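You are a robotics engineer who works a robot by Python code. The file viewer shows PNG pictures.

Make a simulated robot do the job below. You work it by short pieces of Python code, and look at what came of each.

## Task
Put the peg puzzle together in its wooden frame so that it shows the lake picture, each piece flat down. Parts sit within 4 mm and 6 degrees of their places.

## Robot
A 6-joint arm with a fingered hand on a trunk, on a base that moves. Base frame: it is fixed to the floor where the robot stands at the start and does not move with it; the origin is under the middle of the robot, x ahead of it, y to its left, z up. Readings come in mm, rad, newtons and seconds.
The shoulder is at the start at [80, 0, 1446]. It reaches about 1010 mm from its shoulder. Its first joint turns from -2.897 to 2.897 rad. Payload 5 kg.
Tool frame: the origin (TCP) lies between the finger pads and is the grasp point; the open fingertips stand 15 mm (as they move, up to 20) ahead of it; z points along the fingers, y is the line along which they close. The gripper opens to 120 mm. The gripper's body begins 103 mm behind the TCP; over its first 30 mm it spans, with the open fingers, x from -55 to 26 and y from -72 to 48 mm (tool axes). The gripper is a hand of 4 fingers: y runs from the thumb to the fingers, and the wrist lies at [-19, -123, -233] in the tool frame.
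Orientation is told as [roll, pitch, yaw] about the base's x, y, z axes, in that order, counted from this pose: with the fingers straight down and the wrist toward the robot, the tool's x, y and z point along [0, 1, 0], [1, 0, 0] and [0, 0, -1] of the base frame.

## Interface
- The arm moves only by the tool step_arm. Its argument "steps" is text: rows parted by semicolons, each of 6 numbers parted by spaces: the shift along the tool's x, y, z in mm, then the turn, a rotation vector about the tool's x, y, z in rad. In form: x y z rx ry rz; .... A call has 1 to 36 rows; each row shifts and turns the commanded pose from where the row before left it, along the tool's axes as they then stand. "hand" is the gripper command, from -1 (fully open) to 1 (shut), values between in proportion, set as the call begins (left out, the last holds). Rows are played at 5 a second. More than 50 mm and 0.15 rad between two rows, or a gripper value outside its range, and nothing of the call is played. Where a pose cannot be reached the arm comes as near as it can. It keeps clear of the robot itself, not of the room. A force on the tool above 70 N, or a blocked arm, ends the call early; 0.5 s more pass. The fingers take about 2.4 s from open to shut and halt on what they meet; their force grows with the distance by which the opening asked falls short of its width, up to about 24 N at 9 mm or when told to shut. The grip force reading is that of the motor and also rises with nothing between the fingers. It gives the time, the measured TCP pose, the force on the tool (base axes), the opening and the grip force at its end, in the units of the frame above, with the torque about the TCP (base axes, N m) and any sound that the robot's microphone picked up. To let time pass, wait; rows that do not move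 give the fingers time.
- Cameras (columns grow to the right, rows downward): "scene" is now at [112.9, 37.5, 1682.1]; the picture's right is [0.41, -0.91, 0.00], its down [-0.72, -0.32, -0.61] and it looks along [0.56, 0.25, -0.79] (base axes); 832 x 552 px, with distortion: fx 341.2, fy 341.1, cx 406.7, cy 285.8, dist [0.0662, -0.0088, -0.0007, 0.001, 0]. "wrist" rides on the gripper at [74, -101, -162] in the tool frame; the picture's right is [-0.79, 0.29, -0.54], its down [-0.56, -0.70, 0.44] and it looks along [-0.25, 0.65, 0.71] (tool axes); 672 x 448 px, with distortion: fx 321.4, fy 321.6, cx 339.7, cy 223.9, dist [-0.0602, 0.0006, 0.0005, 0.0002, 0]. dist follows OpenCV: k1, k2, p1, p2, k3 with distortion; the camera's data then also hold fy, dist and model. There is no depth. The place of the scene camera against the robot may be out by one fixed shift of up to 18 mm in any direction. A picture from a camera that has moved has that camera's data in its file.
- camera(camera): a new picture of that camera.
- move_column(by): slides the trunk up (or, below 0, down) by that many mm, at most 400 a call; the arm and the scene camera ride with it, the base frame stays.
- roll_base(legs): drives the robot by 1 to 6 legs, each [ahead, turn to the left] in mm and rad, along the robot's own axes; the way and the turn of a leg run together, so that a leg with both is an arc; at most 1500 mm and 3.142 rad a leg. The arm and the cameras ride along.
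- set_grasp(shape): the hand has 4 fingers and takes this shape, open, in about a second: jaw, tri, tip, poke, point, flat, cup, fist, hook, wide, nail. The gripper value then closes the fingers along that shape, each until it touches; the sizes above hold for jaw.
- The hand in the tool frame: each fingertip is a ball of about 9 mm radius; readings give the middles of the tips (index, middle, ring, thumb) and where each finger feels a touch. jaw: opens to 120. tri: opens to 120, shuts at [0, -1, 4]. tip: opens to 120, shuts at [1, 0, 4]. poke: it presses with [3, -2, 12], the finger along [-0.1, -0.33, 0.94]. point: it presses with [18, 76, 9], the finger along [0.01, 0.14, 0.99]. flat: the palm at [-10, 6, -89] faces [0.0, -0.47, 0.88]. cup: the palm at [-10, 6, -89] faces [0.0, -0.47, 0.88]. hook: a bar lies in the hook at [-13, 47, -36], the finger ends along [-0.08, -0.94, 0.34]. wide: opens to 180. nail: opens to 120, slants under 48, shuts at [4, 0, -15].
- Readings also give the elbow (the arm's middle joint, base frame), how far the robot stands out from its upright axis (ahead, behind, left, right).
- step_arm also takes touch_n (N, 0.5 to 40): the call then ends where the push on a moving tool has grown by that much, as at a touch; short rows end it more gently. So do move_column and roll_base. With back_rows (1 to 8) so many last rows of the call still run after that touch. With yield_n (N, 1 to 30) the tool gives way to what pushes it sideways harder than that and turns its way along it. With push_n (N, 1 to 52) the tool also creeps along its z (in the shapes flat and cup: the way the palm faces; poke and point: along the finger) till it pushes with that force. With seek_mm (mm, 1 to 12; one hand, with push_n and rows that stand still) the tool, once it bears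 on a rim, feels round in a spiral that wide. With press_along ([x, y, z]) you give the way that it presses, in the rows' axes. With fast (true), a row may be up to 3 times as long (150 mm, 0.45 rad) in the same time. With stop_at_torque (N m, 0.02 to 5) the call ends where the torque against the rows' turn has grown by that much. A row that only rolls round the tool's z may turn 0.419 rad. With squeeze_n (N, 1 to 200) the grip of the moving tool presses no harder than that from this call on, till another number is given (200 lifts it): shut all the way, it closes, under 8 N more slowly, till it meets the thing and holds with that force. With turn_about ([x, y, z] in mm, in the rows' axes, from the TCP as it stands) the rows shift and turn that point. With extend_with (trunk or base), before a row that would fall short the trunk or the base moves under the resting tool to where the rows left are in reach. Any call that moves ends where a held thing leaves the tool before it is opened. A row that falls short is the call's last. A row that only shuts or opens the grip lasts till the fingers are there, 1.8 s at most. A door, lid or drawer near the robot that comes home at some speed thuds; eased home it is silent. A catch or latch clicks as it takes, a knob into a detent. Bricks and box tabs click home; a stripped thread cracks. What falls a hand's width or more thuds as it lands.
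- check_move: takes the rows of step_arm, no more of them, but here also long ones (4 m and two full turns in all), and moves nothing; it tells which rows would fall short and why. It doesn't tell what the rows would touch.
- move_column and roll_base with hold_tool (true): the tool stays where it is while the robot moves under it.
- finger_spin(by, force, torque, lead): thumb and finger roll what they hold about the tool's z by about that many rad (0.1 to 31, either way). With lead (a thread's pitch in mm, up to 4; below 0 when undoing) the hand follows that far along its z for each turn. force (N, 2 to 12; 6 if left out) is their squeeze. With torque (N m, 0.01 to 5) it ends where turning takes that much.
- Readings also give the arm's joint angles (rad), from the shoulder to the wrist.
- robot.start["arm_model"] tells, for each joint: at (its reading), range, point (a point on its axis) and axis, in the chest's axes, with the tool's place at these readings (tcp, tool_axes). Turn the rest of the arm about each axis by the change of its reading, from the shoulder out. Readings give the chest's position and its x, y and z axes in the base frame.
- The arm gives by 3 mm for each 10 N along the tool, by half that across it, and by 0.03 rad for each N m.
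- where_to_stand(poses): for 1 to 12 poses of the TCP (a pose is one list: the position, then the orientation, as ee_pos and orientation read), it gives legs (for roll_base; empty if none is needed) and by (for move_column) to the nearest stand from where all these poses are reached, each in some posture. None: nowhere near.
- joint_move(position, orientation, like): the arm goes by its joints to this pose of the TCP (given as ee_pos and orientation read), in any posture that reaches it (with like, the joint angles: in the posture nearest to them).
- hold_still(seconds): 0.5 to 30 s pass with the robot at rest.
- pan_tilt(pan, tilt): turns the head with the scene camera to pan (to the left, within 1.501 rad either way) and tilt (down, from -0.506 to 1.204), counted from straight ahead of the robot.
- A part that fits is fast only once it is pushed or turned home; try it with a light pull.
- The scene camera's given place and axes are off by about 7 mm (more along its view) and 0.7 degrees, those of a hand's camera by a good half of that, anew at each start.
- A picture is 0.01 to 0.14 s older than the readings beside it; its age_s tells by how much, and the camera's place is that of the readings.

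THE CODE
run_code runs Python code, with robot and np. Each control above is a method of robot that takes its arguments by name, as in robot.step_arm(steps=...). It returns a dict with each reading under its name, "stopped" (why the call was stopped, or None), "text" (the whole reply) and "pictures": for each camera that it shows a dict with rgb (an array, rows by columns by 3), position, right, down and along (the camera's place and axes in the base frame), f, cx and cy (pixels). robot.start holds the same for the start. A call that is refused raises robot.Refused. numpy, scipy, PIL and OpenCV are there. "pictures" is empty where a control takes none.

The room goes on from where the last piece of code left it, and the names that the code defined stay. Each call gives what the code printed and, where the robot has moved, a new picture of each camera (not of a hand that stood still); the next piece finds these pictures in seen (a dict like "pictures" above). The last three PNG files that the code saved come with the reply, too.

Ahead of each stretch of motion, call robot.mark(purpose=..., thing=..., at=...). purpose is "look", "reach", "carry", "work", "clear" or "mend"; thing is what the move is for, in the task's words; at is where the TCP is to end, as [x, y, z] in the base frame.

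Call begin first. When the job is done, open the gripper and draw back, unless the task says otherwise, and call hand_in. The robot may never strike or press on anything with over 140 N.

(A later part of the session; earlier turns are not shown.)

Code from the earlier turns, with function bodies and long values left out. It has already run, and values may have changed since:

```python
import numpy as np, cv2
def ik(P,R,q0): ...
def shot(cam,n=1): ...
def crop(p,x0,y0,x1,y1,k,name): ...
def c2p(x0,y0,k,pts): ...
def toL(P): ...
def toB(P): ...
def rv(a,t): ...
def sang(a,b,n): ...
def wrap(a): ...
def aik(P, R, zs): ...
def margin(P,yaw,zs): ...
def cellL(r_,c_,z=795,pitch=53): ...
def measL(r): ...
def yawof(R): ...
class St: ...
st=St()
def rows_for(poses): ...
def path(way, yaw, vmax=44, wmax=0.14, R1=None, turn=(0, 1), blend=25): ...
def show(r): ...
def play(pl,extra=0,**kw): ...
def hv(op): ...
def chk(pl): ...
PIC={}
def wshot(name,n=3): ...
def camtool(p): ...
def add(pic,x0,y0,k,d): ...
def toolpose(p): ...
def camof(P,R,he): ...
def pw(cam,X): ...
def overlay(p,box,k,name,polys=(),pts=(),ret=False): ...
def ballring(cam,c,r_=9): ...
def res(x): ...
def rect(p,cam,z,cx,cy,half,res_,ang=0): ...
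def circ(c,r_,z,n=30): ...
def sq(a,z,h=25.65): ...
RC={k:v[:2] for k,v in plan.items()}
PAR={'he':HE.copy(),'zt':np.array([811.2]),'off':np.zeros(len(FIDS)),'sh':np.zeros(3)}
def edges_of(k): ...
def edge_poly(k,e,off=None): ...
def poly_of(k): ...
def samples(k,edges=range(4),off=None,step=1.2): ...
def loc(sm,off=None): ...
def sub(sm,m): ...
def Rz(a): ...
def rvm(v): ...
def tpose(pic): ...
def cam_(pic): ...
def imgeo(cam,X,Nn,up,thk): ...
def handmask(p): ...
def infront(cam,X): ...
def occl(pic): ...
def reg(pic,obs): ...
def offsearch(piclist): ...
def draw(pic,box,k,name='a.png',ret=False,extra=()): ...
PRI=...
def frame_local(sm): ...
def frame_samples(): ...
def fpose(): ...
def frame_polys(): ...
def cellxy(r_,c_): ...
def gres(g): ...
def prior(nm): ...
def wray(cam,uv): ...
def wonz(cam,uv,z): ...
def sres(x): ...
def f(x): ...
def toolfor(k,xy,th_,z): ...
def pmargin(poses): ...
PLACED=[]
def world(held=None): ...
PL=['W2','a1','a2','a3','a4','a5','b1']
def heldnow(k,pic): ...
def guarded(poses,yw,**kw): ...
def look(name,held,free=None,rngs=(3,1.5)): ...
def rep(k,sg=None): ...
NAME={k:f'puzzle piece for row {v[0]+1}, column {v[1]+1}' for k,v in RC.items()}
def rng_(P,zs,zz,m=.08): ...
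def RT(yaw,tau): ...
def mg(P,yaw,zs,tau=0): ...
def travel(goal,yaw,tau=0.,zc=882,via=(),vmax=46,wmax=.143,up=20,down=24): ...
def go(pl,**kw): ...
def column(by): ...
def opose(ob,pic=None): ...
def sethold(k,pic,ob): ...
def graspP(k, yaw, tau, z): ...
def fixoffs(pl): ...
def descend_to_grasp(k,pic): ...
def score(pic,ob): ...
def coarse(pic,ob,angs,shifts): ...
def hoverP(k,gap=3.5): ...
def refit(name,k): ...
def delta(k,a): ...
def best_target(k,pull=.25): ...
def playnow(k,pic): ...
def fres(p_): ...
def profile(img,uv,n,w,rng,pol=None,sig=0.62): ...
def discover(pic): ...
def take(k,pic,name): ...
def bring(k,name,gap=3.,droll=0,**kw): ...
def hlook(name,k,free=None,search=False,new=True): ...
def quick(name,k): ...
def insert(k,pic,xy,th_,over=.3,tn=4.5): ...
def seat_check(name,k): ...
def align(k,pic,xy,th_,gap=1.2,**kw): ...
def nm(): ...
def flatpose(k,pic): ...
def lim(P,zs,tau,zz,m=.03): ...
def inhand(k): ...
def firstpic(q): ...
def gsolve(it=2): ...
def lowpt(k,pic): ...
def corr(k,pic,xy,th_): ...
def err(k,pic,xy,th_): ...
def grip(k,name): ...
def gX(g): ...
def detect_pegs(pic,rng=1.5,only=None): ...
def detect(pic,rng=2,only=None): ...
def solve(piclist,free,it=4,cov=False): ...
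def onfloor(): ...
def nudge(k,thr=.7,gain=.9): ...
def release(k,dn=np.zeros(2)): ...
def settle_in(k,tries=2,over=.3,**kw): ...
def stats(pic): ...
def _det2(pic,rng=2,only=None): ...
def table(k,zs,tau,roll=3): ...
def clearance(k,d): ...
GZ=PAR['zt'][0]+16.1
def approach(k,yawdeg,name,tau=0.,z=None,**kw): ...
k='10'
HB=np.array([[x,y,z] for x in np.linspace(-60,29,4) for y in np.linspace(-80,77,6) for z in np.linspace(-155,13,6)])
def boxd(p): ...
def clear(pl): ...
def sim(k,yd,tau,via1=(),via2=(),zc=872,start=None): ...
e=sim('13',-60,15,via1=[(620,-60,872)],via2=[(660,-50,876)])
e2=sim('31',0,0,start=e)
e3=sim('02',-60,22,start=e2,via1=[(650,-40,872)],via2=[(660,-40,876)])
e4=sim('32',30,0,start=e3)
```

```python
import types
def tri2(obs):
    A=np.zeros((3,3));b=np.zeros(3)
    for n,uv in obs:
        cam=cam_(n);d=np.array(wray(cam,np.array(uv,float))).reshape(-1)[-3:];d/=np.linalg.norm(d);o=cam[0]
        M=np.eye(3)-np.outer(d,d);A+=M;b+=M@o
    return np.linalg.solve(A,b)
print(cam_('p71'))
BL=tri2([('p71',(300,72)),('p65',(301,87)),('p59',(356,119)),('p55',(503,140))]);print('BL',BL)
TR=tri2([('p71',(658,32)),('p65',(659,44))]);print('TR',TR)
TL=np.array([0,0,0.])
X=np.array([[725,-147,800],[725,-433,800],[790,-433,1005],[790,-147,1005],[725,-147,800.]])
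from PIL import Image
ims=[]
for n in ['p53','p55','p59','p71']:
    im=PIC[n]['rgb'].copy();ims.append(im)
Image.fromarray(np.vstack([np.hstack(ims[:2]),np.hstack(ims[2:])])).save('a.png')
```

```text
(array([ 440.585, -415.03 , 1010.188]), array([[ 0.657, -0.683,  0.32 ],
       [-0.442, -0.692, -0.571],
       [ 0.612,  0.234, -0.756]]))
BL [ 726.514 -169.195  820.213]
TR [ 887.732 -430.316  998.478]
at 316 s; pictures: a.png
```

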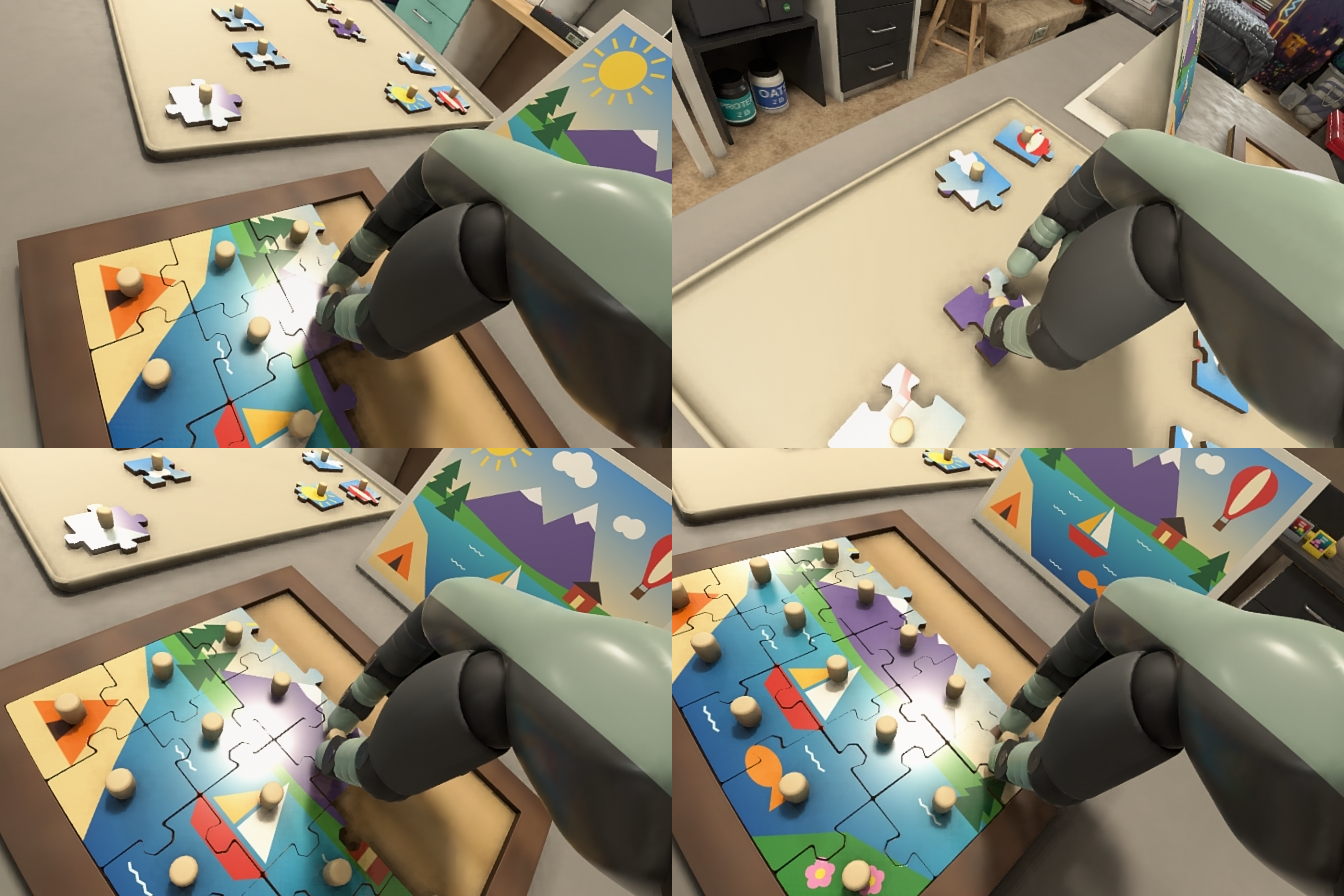

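```python
BL=tri2([('p71',(300,72)),('p65',(301,87)),('p59',(356,119))]);print('BL',BL)
cam=cam_('p55');a,b=wray(cam,[(503,130),(519,2)]);n=np.cross(a,b);n/=np.linalg.norm(n);print(cam[0],n,(BL-cam[0])@n)
def onplane(nm_,uv):
    c=cam_(nm_);d=wray(c,[uv])[0];return c[0]+d*((cam[0]-c[0])@n)/(d@n)
TL=onplane('p53',(626,10));TR=onplane('p71',(658,32));BL2=onplane('p71',(300,72));print(TL,TR,BL2)
lean=(TL[0]-BL2[0])/(TL[2]-BL2[2]);print(lean)
# stand as point cloud: panel + foot
PAN=np.array([[720+(z-800)*lean*.9,y,z] for y in np.arange(-437,-142,5.) for z in np.arange(800,1010,5.)]+[[x,y,815] for x in np.arange(725,870,5.) for y in np.arange(-437,-142,5.)])
from scipy.spatial import cKDTree
KT=cKDTree(PAN)
def boxd(p): return KT.query(p)[0]
e=sim('13',-65,0,via1=[(620,-50,872)],via2=[(650,-30,876)])
e=sim('13',-58,0,via1=[(620,-50,872)],via2=[(650,-30,876)])
e=sim('13',-58,0,via1=[(610,-20,872)],via2=[(620,-20,876)])
e2=sim('31',-15,0,start=e)
e3=sim('02',-60,22,start=e2,via1=[(640,-20,872)],via2=[(620,0,876)])
e3=sim('02',-65,22,start=e2,via1=[(640,-20,872)],via2=[(620,0,876)])
e4=sim('32',30,0,start=e3)
e4=sim('32',20,0,start=e3)
e5=sim('03',-10,0,start=e4,via1=[(590,-20,872)],via2=[(580,-20,876)])
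e5=sim('03',-30,15,start=e4,via1=[(590,-20,872)],via2=[(580,-20,876)])
```

```text
BL [ 738.812 -152.903  800.785]
[ 804.107  260.04  1019.355] [-0.845 -0.107  0.524] -15.234246513877446
[ 846.988 -154.941 1003.806] [ 881.329 -430.628 1002.913] [ 726.886 -163.36   808.491]
0.6149184431602298
13 [798.1 -23.8  -1.5] yaw -65 -> 19 tau 0 | rows 17 15 clear [ 21. 210. 205.] [ 23. 210. 207.] margin 0.26 0.39
13 [798.1 -23.8  -1.5] yaw -58 -> 26 tau 0 | rows 17 15 clear [ 18. 212. 203.] [ 24. 213. 204.] margin 0.26 0.35
13 [798.1 -23.8  -1.5] yaw -58 -> 26 tau 0 | rows 18 15 clear [ 25. 212. 203.] [ 25. 213. 204.] margin 0.26 0.35
31 [622.3 160.    0.2] yaw -15 -> -25 tau 0 | rows 14 15 clear [ 41. 284. 286.] [ 52. 229. 299.] margin 0.36 0.43
02 [889.9  64.   -1.7] yaw -60 -> 40 tau 22 | rows 16 18 clear [ 51. 231. 232.] [ 35. 250. 206.] margin 0.18 0.16
02 [889.9  64.   -1.7] yaw -65 -> 35 tau 22 | rows 16 18 clear [ 50. 231. 243.] [ 35. 254. 218.] margin 0.11 0.14
32 [620.2  70.1   1.7] yaw 30 -> -69 tau 0 | rows 14 17 clear [ 36. 260. 220.] [ 57. 146. 248.] margin 0.17 0.45
32 [620.2  70.1   1.7] yaw 20 -> -79 tau 0 | rows 14 17 clear [ 36. 260. 220.] [ 58. 128. 231.] margin 0.18 0.42
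03 [887.8 -25.8   1.7] yaw -10 -> -106 tau 0 | rows 19 21 clear [ 35. 130. 103.] [ 31.  87. 106.] margin 0.11 0.13
03 [887.8 -25.8   1.7] yaw -30 -> -126 tau 15 | rows 19 21 clear [  4. 130. 102.] [ 11. 107. 104.] margin 0.26 0.24
at 316 s; pictures: none, as the robot has not moved
```

```python
robot.mark(purpose="work",thing=NAME[k],at=toB(st.P+[-1.1,0,0]).tolist())
play(([(st.P+np.r_[-1.1,0,0],st.R)],st.yaw,st.tilt))
release(k,np.array([-.6,0.])); sg=gsolve()
k='13'; approach(k,-60,nm(),tau=0,zc=872,via=[(610,-20,872)]); take(k,PL[-1],nm())
xy,th_=bring(k,nm(),gap=2.5,zc=876,via=[(620,-20,876)]); h=settle_in(k)
```

```text
t=316.1 stop=None L=[ 545.7 -396.2  836.9] rpy=[14.9   0.   25.67] d=[-3.1  0.4  2.2] dyaw=-0.02 F=[ 0.  -0.2  0.9] open=7.2 grip=8.0 zs=1347.7
   > touch: [[2.4, 4.4, 4.8], -, -, [1.9, -7.2, 4.0]]
   > joints allow a turn about the tool's z of: [2.967, -0.175]
t=317.8 stop=None L=[ 545.6 -396.2  836.8] rpy=[15.01  0.   25.67] d=[-3.2  0.3  2.1] dyaw=-0.02 F=[-0.9 -0.7  0.3] open=25.0 grip=0.1 zs=1347.7
   > mean force: [-0.09, -0.04, 0.26]
   > joints allow a turn about the tool's z of: [2.967, -0.175]
Traceback (most recent call last):
  File "code91", line 3, in <module>
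    release(k,np.array([-.6,0.])); sg=gsolve()
    ~~~~~~~^^^^^^^^^^^^^^^^^^^^^^
  File "code70", line 17, in release
    for rng in (2.5,1.5): detect(name,rng);sg=solve([name],['c'+name,'f'+k]+nb,it=3)
                          ~~~~~~^^^^^^^^^^
  File "code68", line 24, in detect
    _det2(pic,rng,only);detect_pegs(pic,min(rng,2),only)
    ~~~~~^^^^^^^^^^^^^^
  File "code74", line 33, in _det2
    ok=use&clear(m if ob[0]=='h' else m|hm,uv,n,w,2.5)
           ~~~~~^^^^^^^^^^^^^^^^^^^^^^^^^^^^^^^^^^^^^^
TypeError: clear() takes 1 positional argument but 5 were given
at 318 s; pictures: scene, wrist
```

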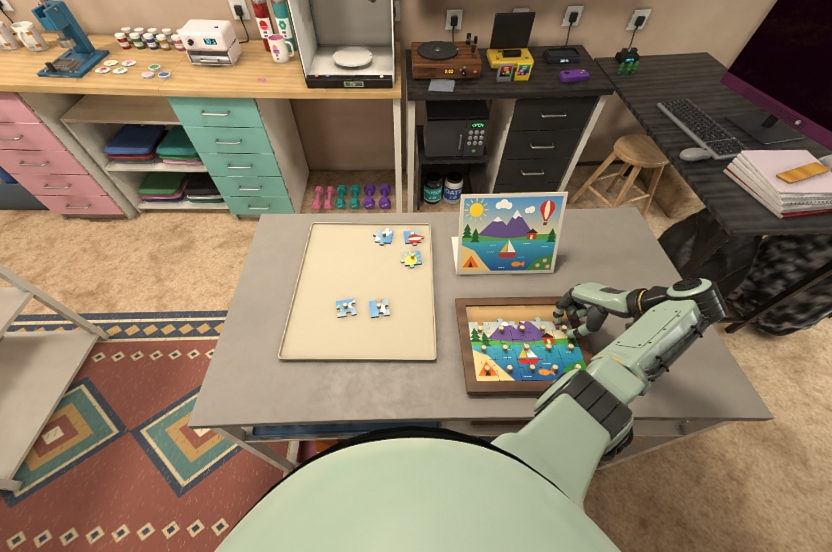

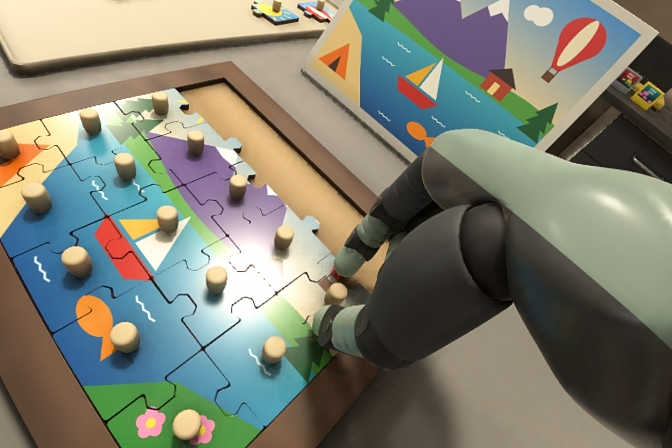

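```python
import linecache,re
standclear=clear
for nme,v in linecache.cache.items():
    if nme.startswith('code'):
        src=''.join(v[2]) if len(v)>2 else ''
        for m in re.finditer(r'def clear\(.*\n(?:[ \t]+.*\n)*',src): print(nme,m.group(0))
def names(co):
    s=set(co.co_names)
    for c in co.co_consts:
        if hasattr(c,'co_names'): s|=names(c)
    return s
mine={'HB','boxd','sim','e','e2','e3','e4','e5','cam','a','b','n','BL','TL','TR','X','PAN','KT','lean','ims','im','f','BL2','copy','dz','yw','d','r','tri2','onplane','m','v','src'}
for n_,v in list(globals().items()):
    if isinstance(v,types.FunctionType) and v.__code__.co_filename.startswith('code'):
        x=names(v.__code__)&mine
        if x: print(n_,x)
```

```text
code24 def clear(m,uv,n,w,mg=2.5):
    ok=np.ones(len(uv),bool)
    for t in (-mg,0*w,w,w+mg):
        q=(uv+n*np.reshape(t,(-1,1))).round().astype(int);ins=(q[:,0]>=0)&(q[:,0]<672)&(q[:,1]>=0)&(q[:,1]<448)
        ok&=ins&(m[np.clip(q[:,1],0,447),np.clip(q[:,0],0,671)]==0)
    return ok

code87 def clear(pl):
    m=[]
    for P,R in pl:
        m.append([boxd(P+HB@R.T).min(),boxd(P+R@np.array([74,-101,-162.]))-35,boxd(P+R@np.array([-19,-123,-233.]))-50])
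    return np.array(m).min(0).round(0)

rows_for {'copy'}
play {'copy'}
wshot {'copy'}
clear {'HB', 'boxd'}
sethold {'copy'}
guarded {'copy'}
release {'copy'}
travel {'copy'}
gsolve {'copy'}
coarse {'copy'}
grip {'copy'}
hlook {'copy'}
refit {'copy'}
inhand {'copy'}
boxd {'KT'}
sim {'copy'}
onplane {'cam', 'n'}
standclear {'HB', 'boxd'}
at 318 s; pictures: none, as the robot has not moved
```

```python
def clear(m,uv,n,w,mg=2.5):
    ok=np.ones(len(uv),bool)
    for t in (-mg,0*w,w,w+mg):
        q=(uv+n*np.reshape(t,(-1,1))).round().astype(int);ins=(q[:,0]>=0)&(q[:,0]<672)&(q[:,1]>=0)&(q[:,1]<448)
        ok&=ins&(m[np.clip(q[:,1],0,447),np.clip(q[:,0],0,671)]==0)
    return ok
def sim(k,yd,tau,via1=(),via2=(),zc=872,start=None):
    sv=(st.P.copy(),st.R.copy(),st.yaw,st.tilt)
    try:
        if start is not None: st.P,st.yaw,st.tilt=start[0].copy(),start[1],(0,start[2]);st.R=RT(st.yaw,start[2])
        yw=np.radians(yd);t=np.radians(tau)
        a=travel(graspP(k,yw,t,GZ+4.5),yw,t,zc=zc,via=via1)
        st.P=graspP(k,yw,t,GZ);st.yaw=yw;st.tilt=(0,t);st.R=RT(yw,t)
        y2=wrap(yw+PAR['F'][2]-PAR['t'+k][2]);g=np.r_[cellxy(*RC[k]),843]
        b=travel(g,y2,t,zc=zc+4,via=via2)
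        print(k,PAR['t'+k].round(1),'yaw',yd,'->',round(np.degrees(y2)),'tau',tau,'| rows',len(a[0]),len(b[0]),'clear',standclear(a[0]),standclear(b[0]),'margin %.2f %.2f'%(pmargin(a[0]),pmargin(b[0])))
        return (g-[0,0,8],y2,t)
    finally: st.P,st.R,st.yaw,st.tilt=sv
name=PL[-1];print(name,k,PLACED)
nb=['f'+q for q in PLACED if q!=k]
for o in ['f43','f23','f11']: PRI[o]=(PAR[o].copy(),np.array([.5,.5,.012]))
for rng in (2.5,1.5): detect(name,rng);sg=solve([name],['c'+name,'f'+k]+nb,it=3)
for o in ['f'+k]+nb: PRI[o]=(PAR[o].copy(),np.array([.2,.2,.006]))
print(name,stats(name));rep(k,sg);rep('43');rep('23');rep('11')
draw(name,(200,200,415,400),5,'b.png');sg=gsolve()
```

```text
p72 10 ['21', '01', '22', '40', '41', '20', '42', '00', '33', '23', '30', '12', '11', '43', '10']
p72 F:238/0.07 f21:10/0.11 f22:17/0.08 f40:27/0.17 f41:10/0.12 f20:21/0.19 f23:27/0.15 f30:52/0.12 f12:30/0.09 f11:28/0.10 f43:32/0.11
  placed 10 (1, 4) off [-0.51  0.37] deg -1.30 [0.247 0.173 0.012]
  placed 43 (1, 3) off [0.48 0.29] deg -0.55 
  placed 23 (2, 4) off [-0.23  0.16] deg 0.60 
  placed 11 (1, 2) off [0.81 0.  ] deg -0.09 
he [-0.257 -1.323  1.87 ] [-0.051  0.344  0.382] zt [811.078] F [ 516.108 -293.266    0.008] [104.293 130.27   24.534] [819.954 820.133]
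 placed: (3, 0):(-0.37,0.43,-0.34) (3, 1):(-0.10,0.22,0.19) (3, 2):(0.47,-0.01,-0.33) (3, 3):(-0.03,0.24,0.23) (3, 4):(0.31,0.09,0.83) (2, 0):(-0.27,0.14,-0.03) (2, 1):(-0.06,0.36,0.28) (2, 2):(0.37,0.07,-0.20) (2, 3):(0.28,0.49,-0.39) (2, 4):(-0.30,0.26,0.58) (1, 0):(0.19,0.52,-0.68) (1, 1):(0.14,0.34,0.33) (1, 2):(0.80,-0.12,0.10) (1, 3):(0.39,0.39,-0.64) (1, 4):(-0.68,0.49,-1.30)
at 318 s; pictures: b.png
```

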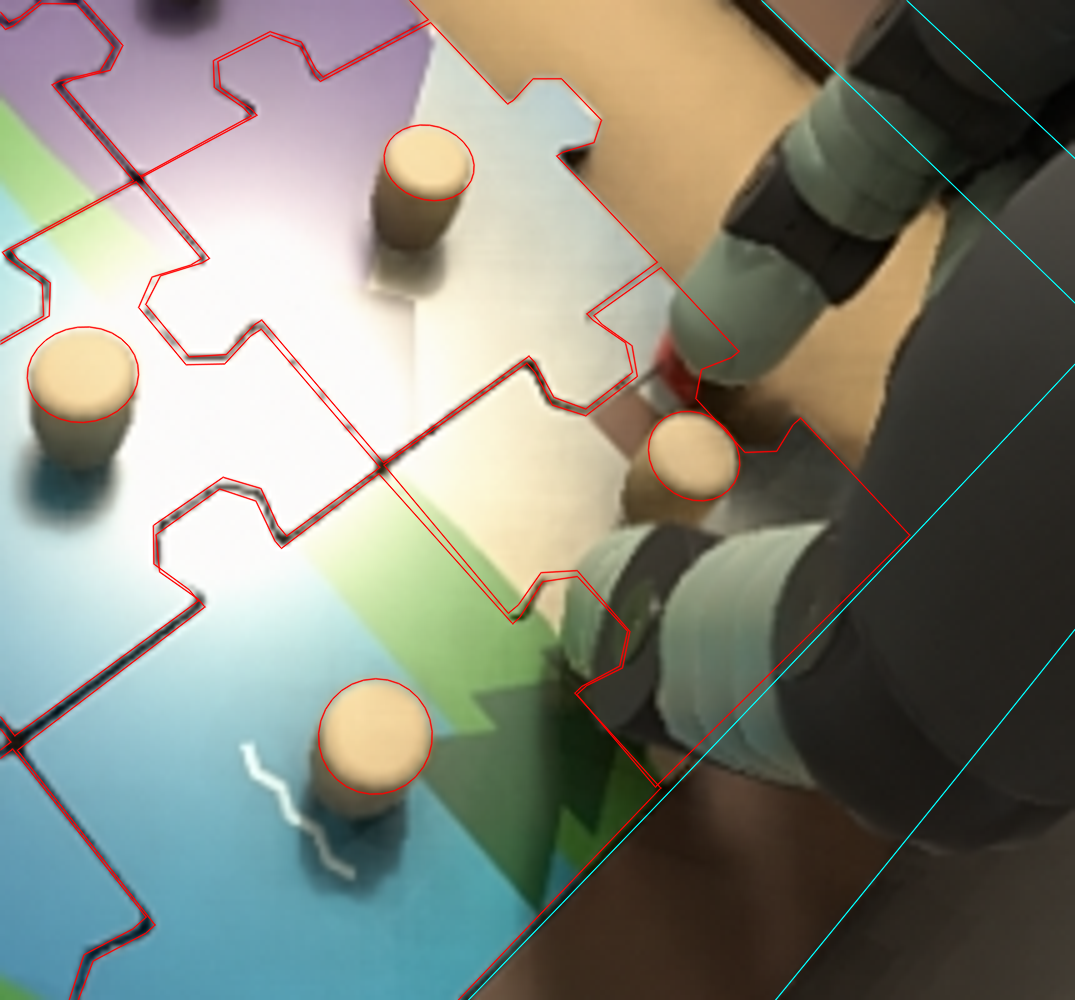

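```python
k='13'; approach(k,-60,nm(),tau=0,zc=872,via=[(610,-20,872)]); take(k,PL[-1],nm())
xy,th_=bring(k,nm(),gap=2.5,zc=876,via=[(620,-20,876)]); h=settle_in(k)
```

```text
rows 18 margin 0.25 
t=322.1 stop=None L=[797.2 -25.6 832.2] rpy=[  0.17   0.11 -60.23] d=[-2.  -2.4  1.7] dyaw=-0.23 F=[ 0.9  0.7 -0.4] open=24.7 grip=0.1 zs=1347.7
   > mean force: [0.06, -0.01, -0.13]
   > joints allow a turn about the tool's z of: [0.349, -2.094]
p73 tool [796.39 -26.06 832.02] minus cmd [-2.81 -2.94  1.5 ] t02:120/0.12 t03:112/0.13 t13:66/0.06 F:64/0.10 f30:33/0.07
to go [ 1.67  0.98 -4.99]
corr [ 1.67  0.98 -4.99]
t=323.0 stop=None L=[799.1 -25.4 826.6] rpy=[  0.17   0.11 -60.23] d=[-1.8 -3.2  1.1] dyaw=-0.23 F=[-0.4  0.1  0.9] open=24.7 grip=0.1 zs=1347.7
   > joints allow a turn about the tool's z of: [0.349, -2.094]
t=324.5 stop=None L=[799.  -25.3 826.3] rpy=[  0.17   0.11 -60.23] d=[-1.8 -3.2  0.8] dyaw=-0.23 F=[ 0.2  0.3 -0.1] open=7.1 grip=7.8 zs=1347.7
   > mean force: [-0.01, -0.02, 0.39]
   > touch: [[2.5, 2.0, 5.1], -, -, [1.8, -9.1, 4.3]]
   > joints allow a turn about the tool's z of: [0.349, -2.094]
p74 score 0.84 t02:119/0.10 t03:111/0.11 F:57/0.12 f30:27/0.10 t13b:76/0.08 | moved [-0.77  1.56] 2.9 deg in hand [ -3.179   0.981 -15.27   -0.002  -0.002  -0.354] sd [0.064 0.051 0.091]
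rows 15 margin 0.39 
t=328.3 stop=None L=[ 596.9 -189.3  842.1] rpy=[ 0.   -0.06 20.4 ] d=[-2.1 -2.3  0.3] dyaw=-0.37 F=[-0.6  0.3  0.4] open=7.0 grip=7.8 zs=1347.7
   > mean force: [-0.03, 0.21, -0.19]
   > touch: [[1.9, 2.3, 6.7], -, -, [0.4, -9.0, 4.6]]
   > joints allow a turn about the tool's z of: [2.269, -1.047]
  search score 0.86
p75 tool-cmd [-3.   -2.66  1.72] t02:96/0.10 t03:99/0.11 t32:95/0.11 F:133/0.15 f20:27/0.20 f30:28/0.13 f12:31/0.09 f11:8/0.14 h13:112/0.07
  piece z 828.26 tilt [-0.33  1.16] to cell [-0.77 -0.44] dth -0.79 in hand change [0.11 0.84 0.02] [ 0.37  1.39 -0.48] sd [0.15 0.1  0.21] [0.46 0.35 0.2 ]
  placed 30 (1, 0) off [0.1  0.36] deg -0.47 [0.113 0.072 0.004]
  target off [0.11 0.04] -0.18 deg play 0.36
  play now -0.49
  target off [0.11 0.04] -0.18 deg play 0.36
  move [ 0.96  0.54 -0.78] 0.61 deg
t=329.2 stop=None L=[ 597.3 -188.7  842.7] rpy=[-0.06  0.06 20.86] d=[-2.6 -2.3  1.7] dyaw=-0.52 F=[-0.1  0.   0.2] open=7.0 grip=8.1 zs=1347.7
   > mean force: [-0.07, 0.05, -0.26]
   > touch: [[1.2, 3.1, 5.2], -, -, [0.0, -8.7, 3.9]]
   > joints allow a turn about the tool's z of: [2.269, -1.047]
  search score 0.90
p76 tool-cmd [-3.26 -2.63  1.48] t02:95/0.12 t03:99/0.10 t32:93/0.09 F:130/0.13 f20:27/0.16 f30:29/0.10 f12:31/0.10 f11:7/0.12 h13:111/0.07
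  piece z 827.18 tilt [-0.37  1.1 ] to cell [-0.03  0.01] dth -0.37 in hand change [ 0.12  0.75 -0.05] [ 0.32  1.33 -0.06] sd [0.15 0.11 0.21] [0.47 0.37 0.22]
  placed 30 (1, 0) off [0.07 0.37] deg -0.51 [0.11  0.07  0.004]
  target off [0.1  0.03] -0.19 deg play 0.36
  play now 0.36
  move [0.2  0.05 0.  ] 0.17 deg down 7.0
t=331.4 stop=None L=[ 598.  -187.8  836. ] rpy=[-0.   -0.11 21.31] d=[-2.2 -1.4  2.3] dyaw=-0.23 F=[0.2 0.7 0.3] open=7.1 grip=8.0 zs=1347.7
   > mean force: [0.05, -0.01, -0.11]
   > touch: [[1.6, 2.1, 5.4], -, -, [1.5, -9.7, 4.6]]
   > joints allow a turn about the tool's z of: [2.269, -1.047]
p77 tool-cmd [-3.71 -2.17  2.38] t02:93/0.12 t03:98/0.10 t32:82/0.11 F:128/0.12 f20:27/0.14 f30:26/0.11 f12:31/0.08 f11:7/0.14 h13:110/0.11
  piece z 820.78 tilt [-0.13  0.79] to cell [-0.31  0.46] dth 0.07 in hand change [ 0.09  0.73 -0.  ] [ 0.44  0.99 -0.06] sd [0.19 0.15 0.23] [0.62 0.67 0.33]
  placed 30 (1, 0) off [0.04 0.42] deg -0.24 [0.146 0.07  0.004]
ABOVE SEAT 0.64
at 331 s; pictures: scene, wrist, c.png, a.png
```

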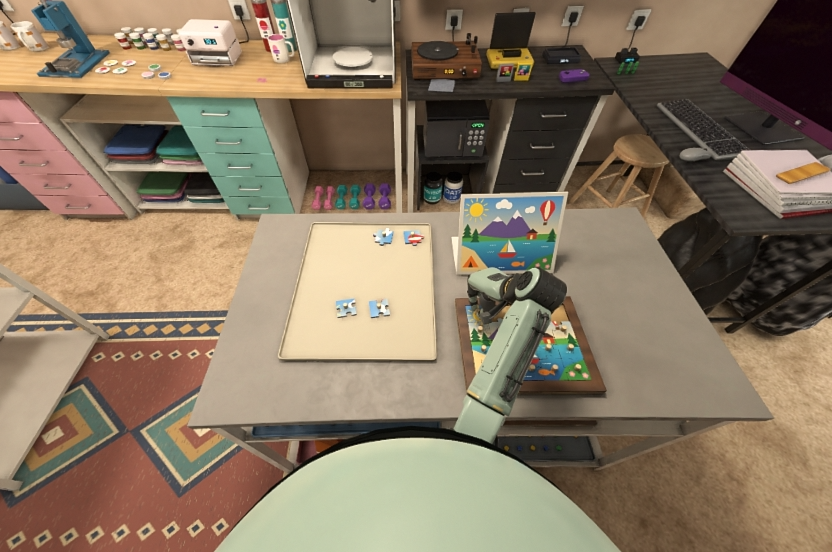

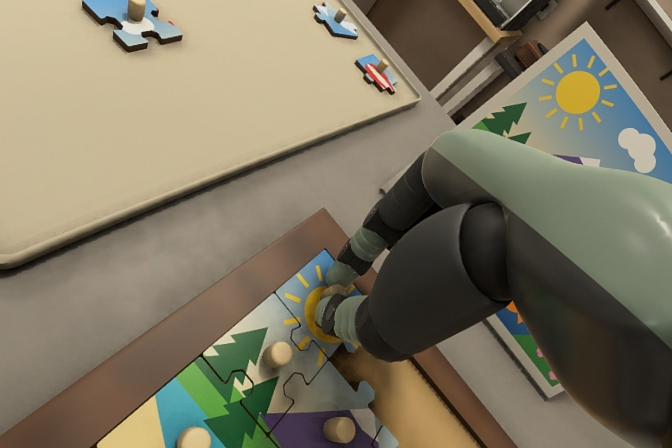

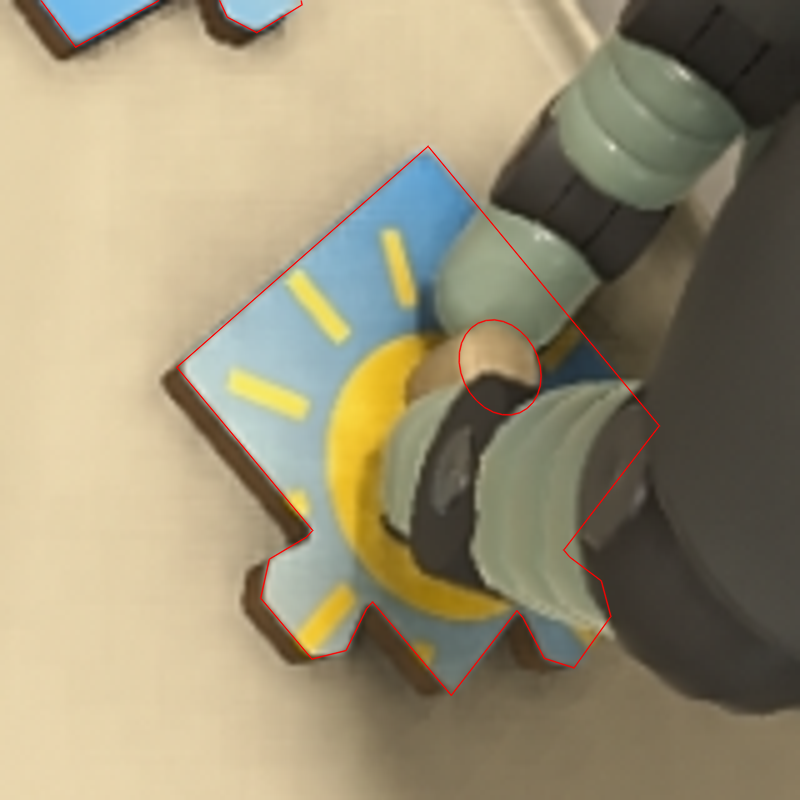

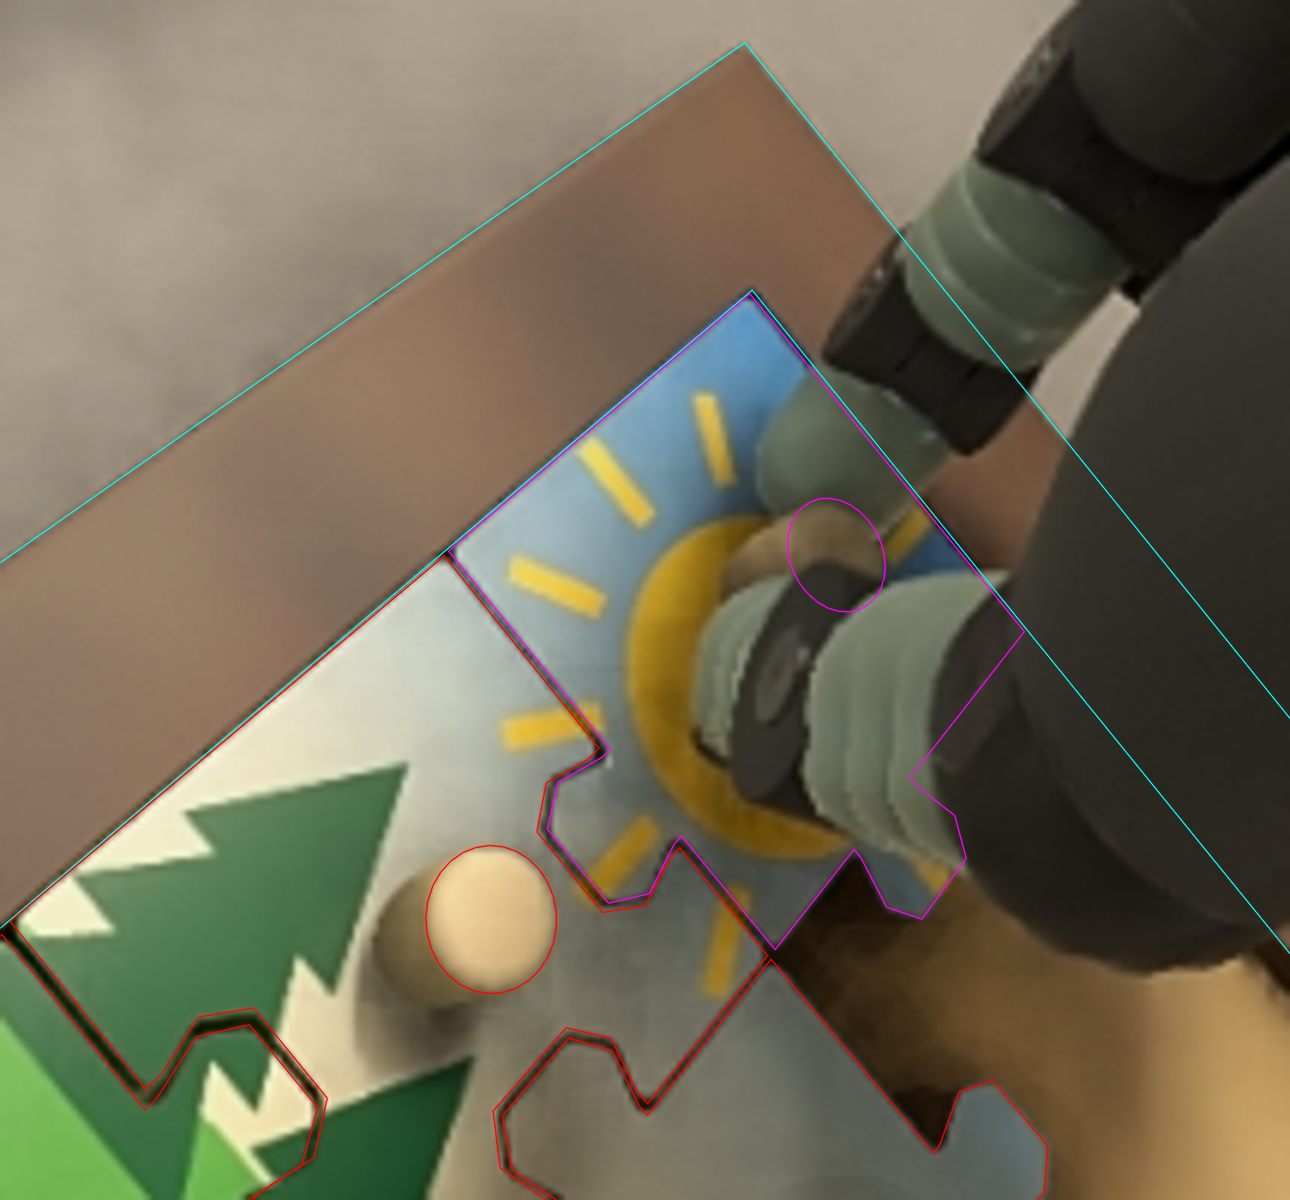

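```python
release(k,nudge(k,.85,.55)); sg=gsolve()
k='31'; approach(k,3,nm(),tau=0,zc=872); take(k,PL[-1],nm())
xy,th_=bring(k,nm(),gap=2.5,zc=876); h=settle_in(k)
```

```text
seated off [-0.31  0.46] h 0.64 
t=332.0 stop=None L=[ 596.5 -189.2  836.3] rpy=[-0.11 -0.11 21.31] d=[-3.6 -2.8  3.2] dyaw=-0.23 F=[-0.2 -0.3  1.2] open=7.1 grip=8.0 zs=1347.7
   > touch: [[3.7, 2.5, 6.1], -, -, [1.6, -9.1, 1.9]]
   > joints allow a turn about the tool's z of: [2.269, -1.047]
t=334.1 stop=None L=[ 596.7 -189.2  836.3] rpy=[-0.   -0.11 21.31] d=[-3.5 -2.7  3.2] dyaw=-0.23 F=[-0.1  0.3  0.5] open=25.2 grip=0.1 zs=1347.7
   > mean force: [0.07, 0.07, 0.77]
   > touch: [[5.1, 23.1, 16.3], -, -, -]
   > joints allow a turn about the tool's z of: [2.269, -1.047]
p78 t02:92/0.13 t03:97/0.08 t32:82/0.15 F:129/0.13 f20:27/0.06 f30:27/0.16 f12:31/0.11 f11:7/0.04 f13:34/0.08
  placed 13 (0, 0) off [-1.68  0.07] deg 0.49 [0.199 0.102 0.005]
  placed 30 (1, 0) off [0.05 0.1 ] deg 0.04 
he [-0.266 -1.317  1.874] [-0.054  0.346  0.391] zt [811.046] F [ 516.125 -293.272    0.008] [104.301 130.286  24.539] [819.932 820.183]
 placed: (3, 0):(-0.37,0.40,-0.35) (3, 1):(-0.10,0.20,0.19) (3, 2):(0.46,-0.02,-0.34) (3, 3):(-0.04,0.25,0.22) (3, 4):(0.30,0.11,0.84) (2, 0):(-0.29,0.07,0.04) (2, 1):(-0.08,0.33,0.27) (2, 2):(0.34,0.06,-0.21) (2, 3):(0.24,0.48,-0.40) (2, 4):(-0.34,0.27,0.57) (1, 0):(0.04,0.06,0.31) (1, 1):(0.06,0.20,0.37) (1, 2):(0.75,-0.16,0.14) (1, 3):(0.34,0.39,-0.66) (1, 4):(-0.75,0.50,-1.31) (0, 0):(-1.90,0.09,0.48)
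rows 14 margin 0.39 
t=337.4 stop=None L=[622.8 159.1 832.9] rpy=[0.17 0.06 2.81] d=[-1.8 -2.3  2.4] dyaw=-0.19 F=[-0.1 -0.2  0.5] open=26.8 grip=0.1 zs=1347.7
   > mean force: [-0.16, 0.13, 0.19]
   > joints allow a turn about the tool's z of: [1.396, -2.269]
p79 tool [622.85 158.86 832.03] minus cmd [-1.78 -2.52  1.51] t31:54/0.09 t32:51/0.08
to go [ 0.66  0.53 -4.95]
corr [ 0.66  0.53 -4.95]
t=338.3 stop=None L=[623.7 160.1 826.8] rpy=[0.17 0.06 2.81] d=[-1.6 -1.9  1.2] dyaw=-0.19 F=[-0.4 -0.4  0.6] open=26.8 grip=0.1 zs=1347.7
   > joints allow a turn about the tool's z of: [1.396, -2.269]
t=340.4 stop=None L=[623.6 160.1 826.9] rpy=[0.17 0.06 2.86] d=[-1.7 -1.8  1.3] dyaw=-0.14 F=[ 0.2  0.  -0.8] open=8.8 grip=7.6 zs=1347.7
   > mean force: [0.0, -0.04, 0.18]
   > touch: [[1.6, 4.7, 5.1], -, -, [0.7, -6.8, 2.4]]
   > joints allow a turn about the tool's z of: [1.396, -2.269]
p80 score 0.87 t32:53/0.08 t31b:58/0.18 | moved [-0.81  0.02] 5.3 deg in hand [ -1.453   0.74  -16.264  -0.002   0.      0.219] sd [0.199 0.319 0.329]
rows 15 margin 0.49 
t=344.3 stop=None L=[ 594.2 -242.   844.8] rpy=[  0.17   0.06 -12.26] d=[-3.2 -1.8  2. ] dyaw=-0.18 F=[-0.2 -0.2  0.4] open=8.9 grip=7.8 zs=1347.7
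   > mean force: [-0.04, 0.02, -0.18]
   > touch: [[2.4, 3.8, 4.9], -, -, [1.0, -6.3, 2.8]]
   > joints allow a turn about the tool's z of: [1.92, -1.571]
  search score 0.83
p81 tool-cmd [-3.9  -2.29  2.33] F:137/0.14 f20:8/0.10 f30:27/0.19 f11:14/0.10 f43:13/0.14 f10:45/0.33 f13:72/0.09 h31:92/0.11
  piece z 828.91 tilt [0.13 1.9 ] to cell [-1.5  -0.38] dth -4.30 in hand change [-0.08  0.48 -0.01] [-0.09  1.8  -4.1 ] sd [0.15 0.14 0.24] [0.66 0.38 0.3 ]
  placed 13 (0, 0) off [-1.89 -0.02] deg 0.34 [0.102 0.078 0.003]
  placed 12 (1, 1) off [-0.11  0.21] deg 0.37 [0.124 0.132 0.006]
  target off [-0.61  0.22] 0.92 deg play -0.21
  play now -2.95
  target off [-0.61  0.22] 0.92 deg play -0.21
  move [ 1.14  0.71 -1.06] 5.22 deg
t=345.4 stop=None L=[ 594.8 -241.3  845.6] rpy=[-0.   -0.06 -7.16] d=[-3.6 -1.7  3.8] dyaw=-0.29 F=[ 0.4 -1.2 -0.5] open=8.2 grip=7.7 zs=1347.7
   > mean force: [0.27, -0.22, -0.54]
   > touch: [[2.3, 4.1, 4.3], -, -, [1.5, -6.7, 4.3]]
   > joints allow a turn about the tool's z of: [1.92, -1.571]
  search score 0.89
p82 tool-cmd [-3.53 -2.1   2.85] F:144/0.14 f20:12/0.07 f30:27/0.12 f12:8/0.18 f11:19/0.11 f43:28/0.13 f10:39/0.28 f13:62/0.05 h31:91/0.09
  piece z 828.37 tilt [0.16 1.08] to cell [-0.06  0.34] dth 1.70 in hand change [-0.03  0.45 -0.01] [0.16 1.08 0.87] sd [0.16 0.15 0.24] [0.7  0.39 0.29]
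  placed 13 (0, 0) off [-1.95 -0.03] deg 0.31 [0.102 0.081 0.003]
  placed 12 (1, 1) off [-0.1   0.28] deg 0.43 [0.111 0.127 0.005]
  target off [-0.63  0.26] 0.92 deg play -0.27
  play now -0.57
  move [-0.53 -0.11  0.  ] -0.78 deg down 8.2
t=347.6 stop=None L=[ 595.5 -241.5  836.9] rpy=[ 0.    0.06 -7.62] d=[-2.4 -1.8  3.6] dyaw=0.03 F=[ 0.2 -0.2  0. ] open=8.2 grip=8.7 zs=1347.7
   > mean force: [0.35, -0.07, 0.67]
   > touch: [[2.2, 3.8, 4.6], -, -, [1.1, -7.0, 4.5]]
   > joints allow a turn about the tool's z of: [1.92, -1.745]
p83 tool-cmd [-3.05 -2.4   2.8 ] F:151/0.16 f20:11/0.06 f30:27/0.24 f11:13/0.14 f43:30/0.16 f10:39/0.27 f13:54/0.12 h31:85/0.11
  piece z 819.86 tilt [-0.21  0.18] to cell [-0.02 -0.12] dth 0.72 in hand change [0.06 0.4  0.01] [-0.06  0.09 -0.48] sd [0.24 0.22 0.24] [0.88 0.74 0.58]
  placed 13 (0, 0) off [-1.6   0.07] deg 0.74 [0.109 0.082 0.004]
  placed 12 (1, 1) off [-0.09  0.07] deg 0.37 [0.121 0.129 0.006]
ABOVE SEAT -0.32
at 348 s; pictures: scene, wrist, b.png, c.png, a.png
```

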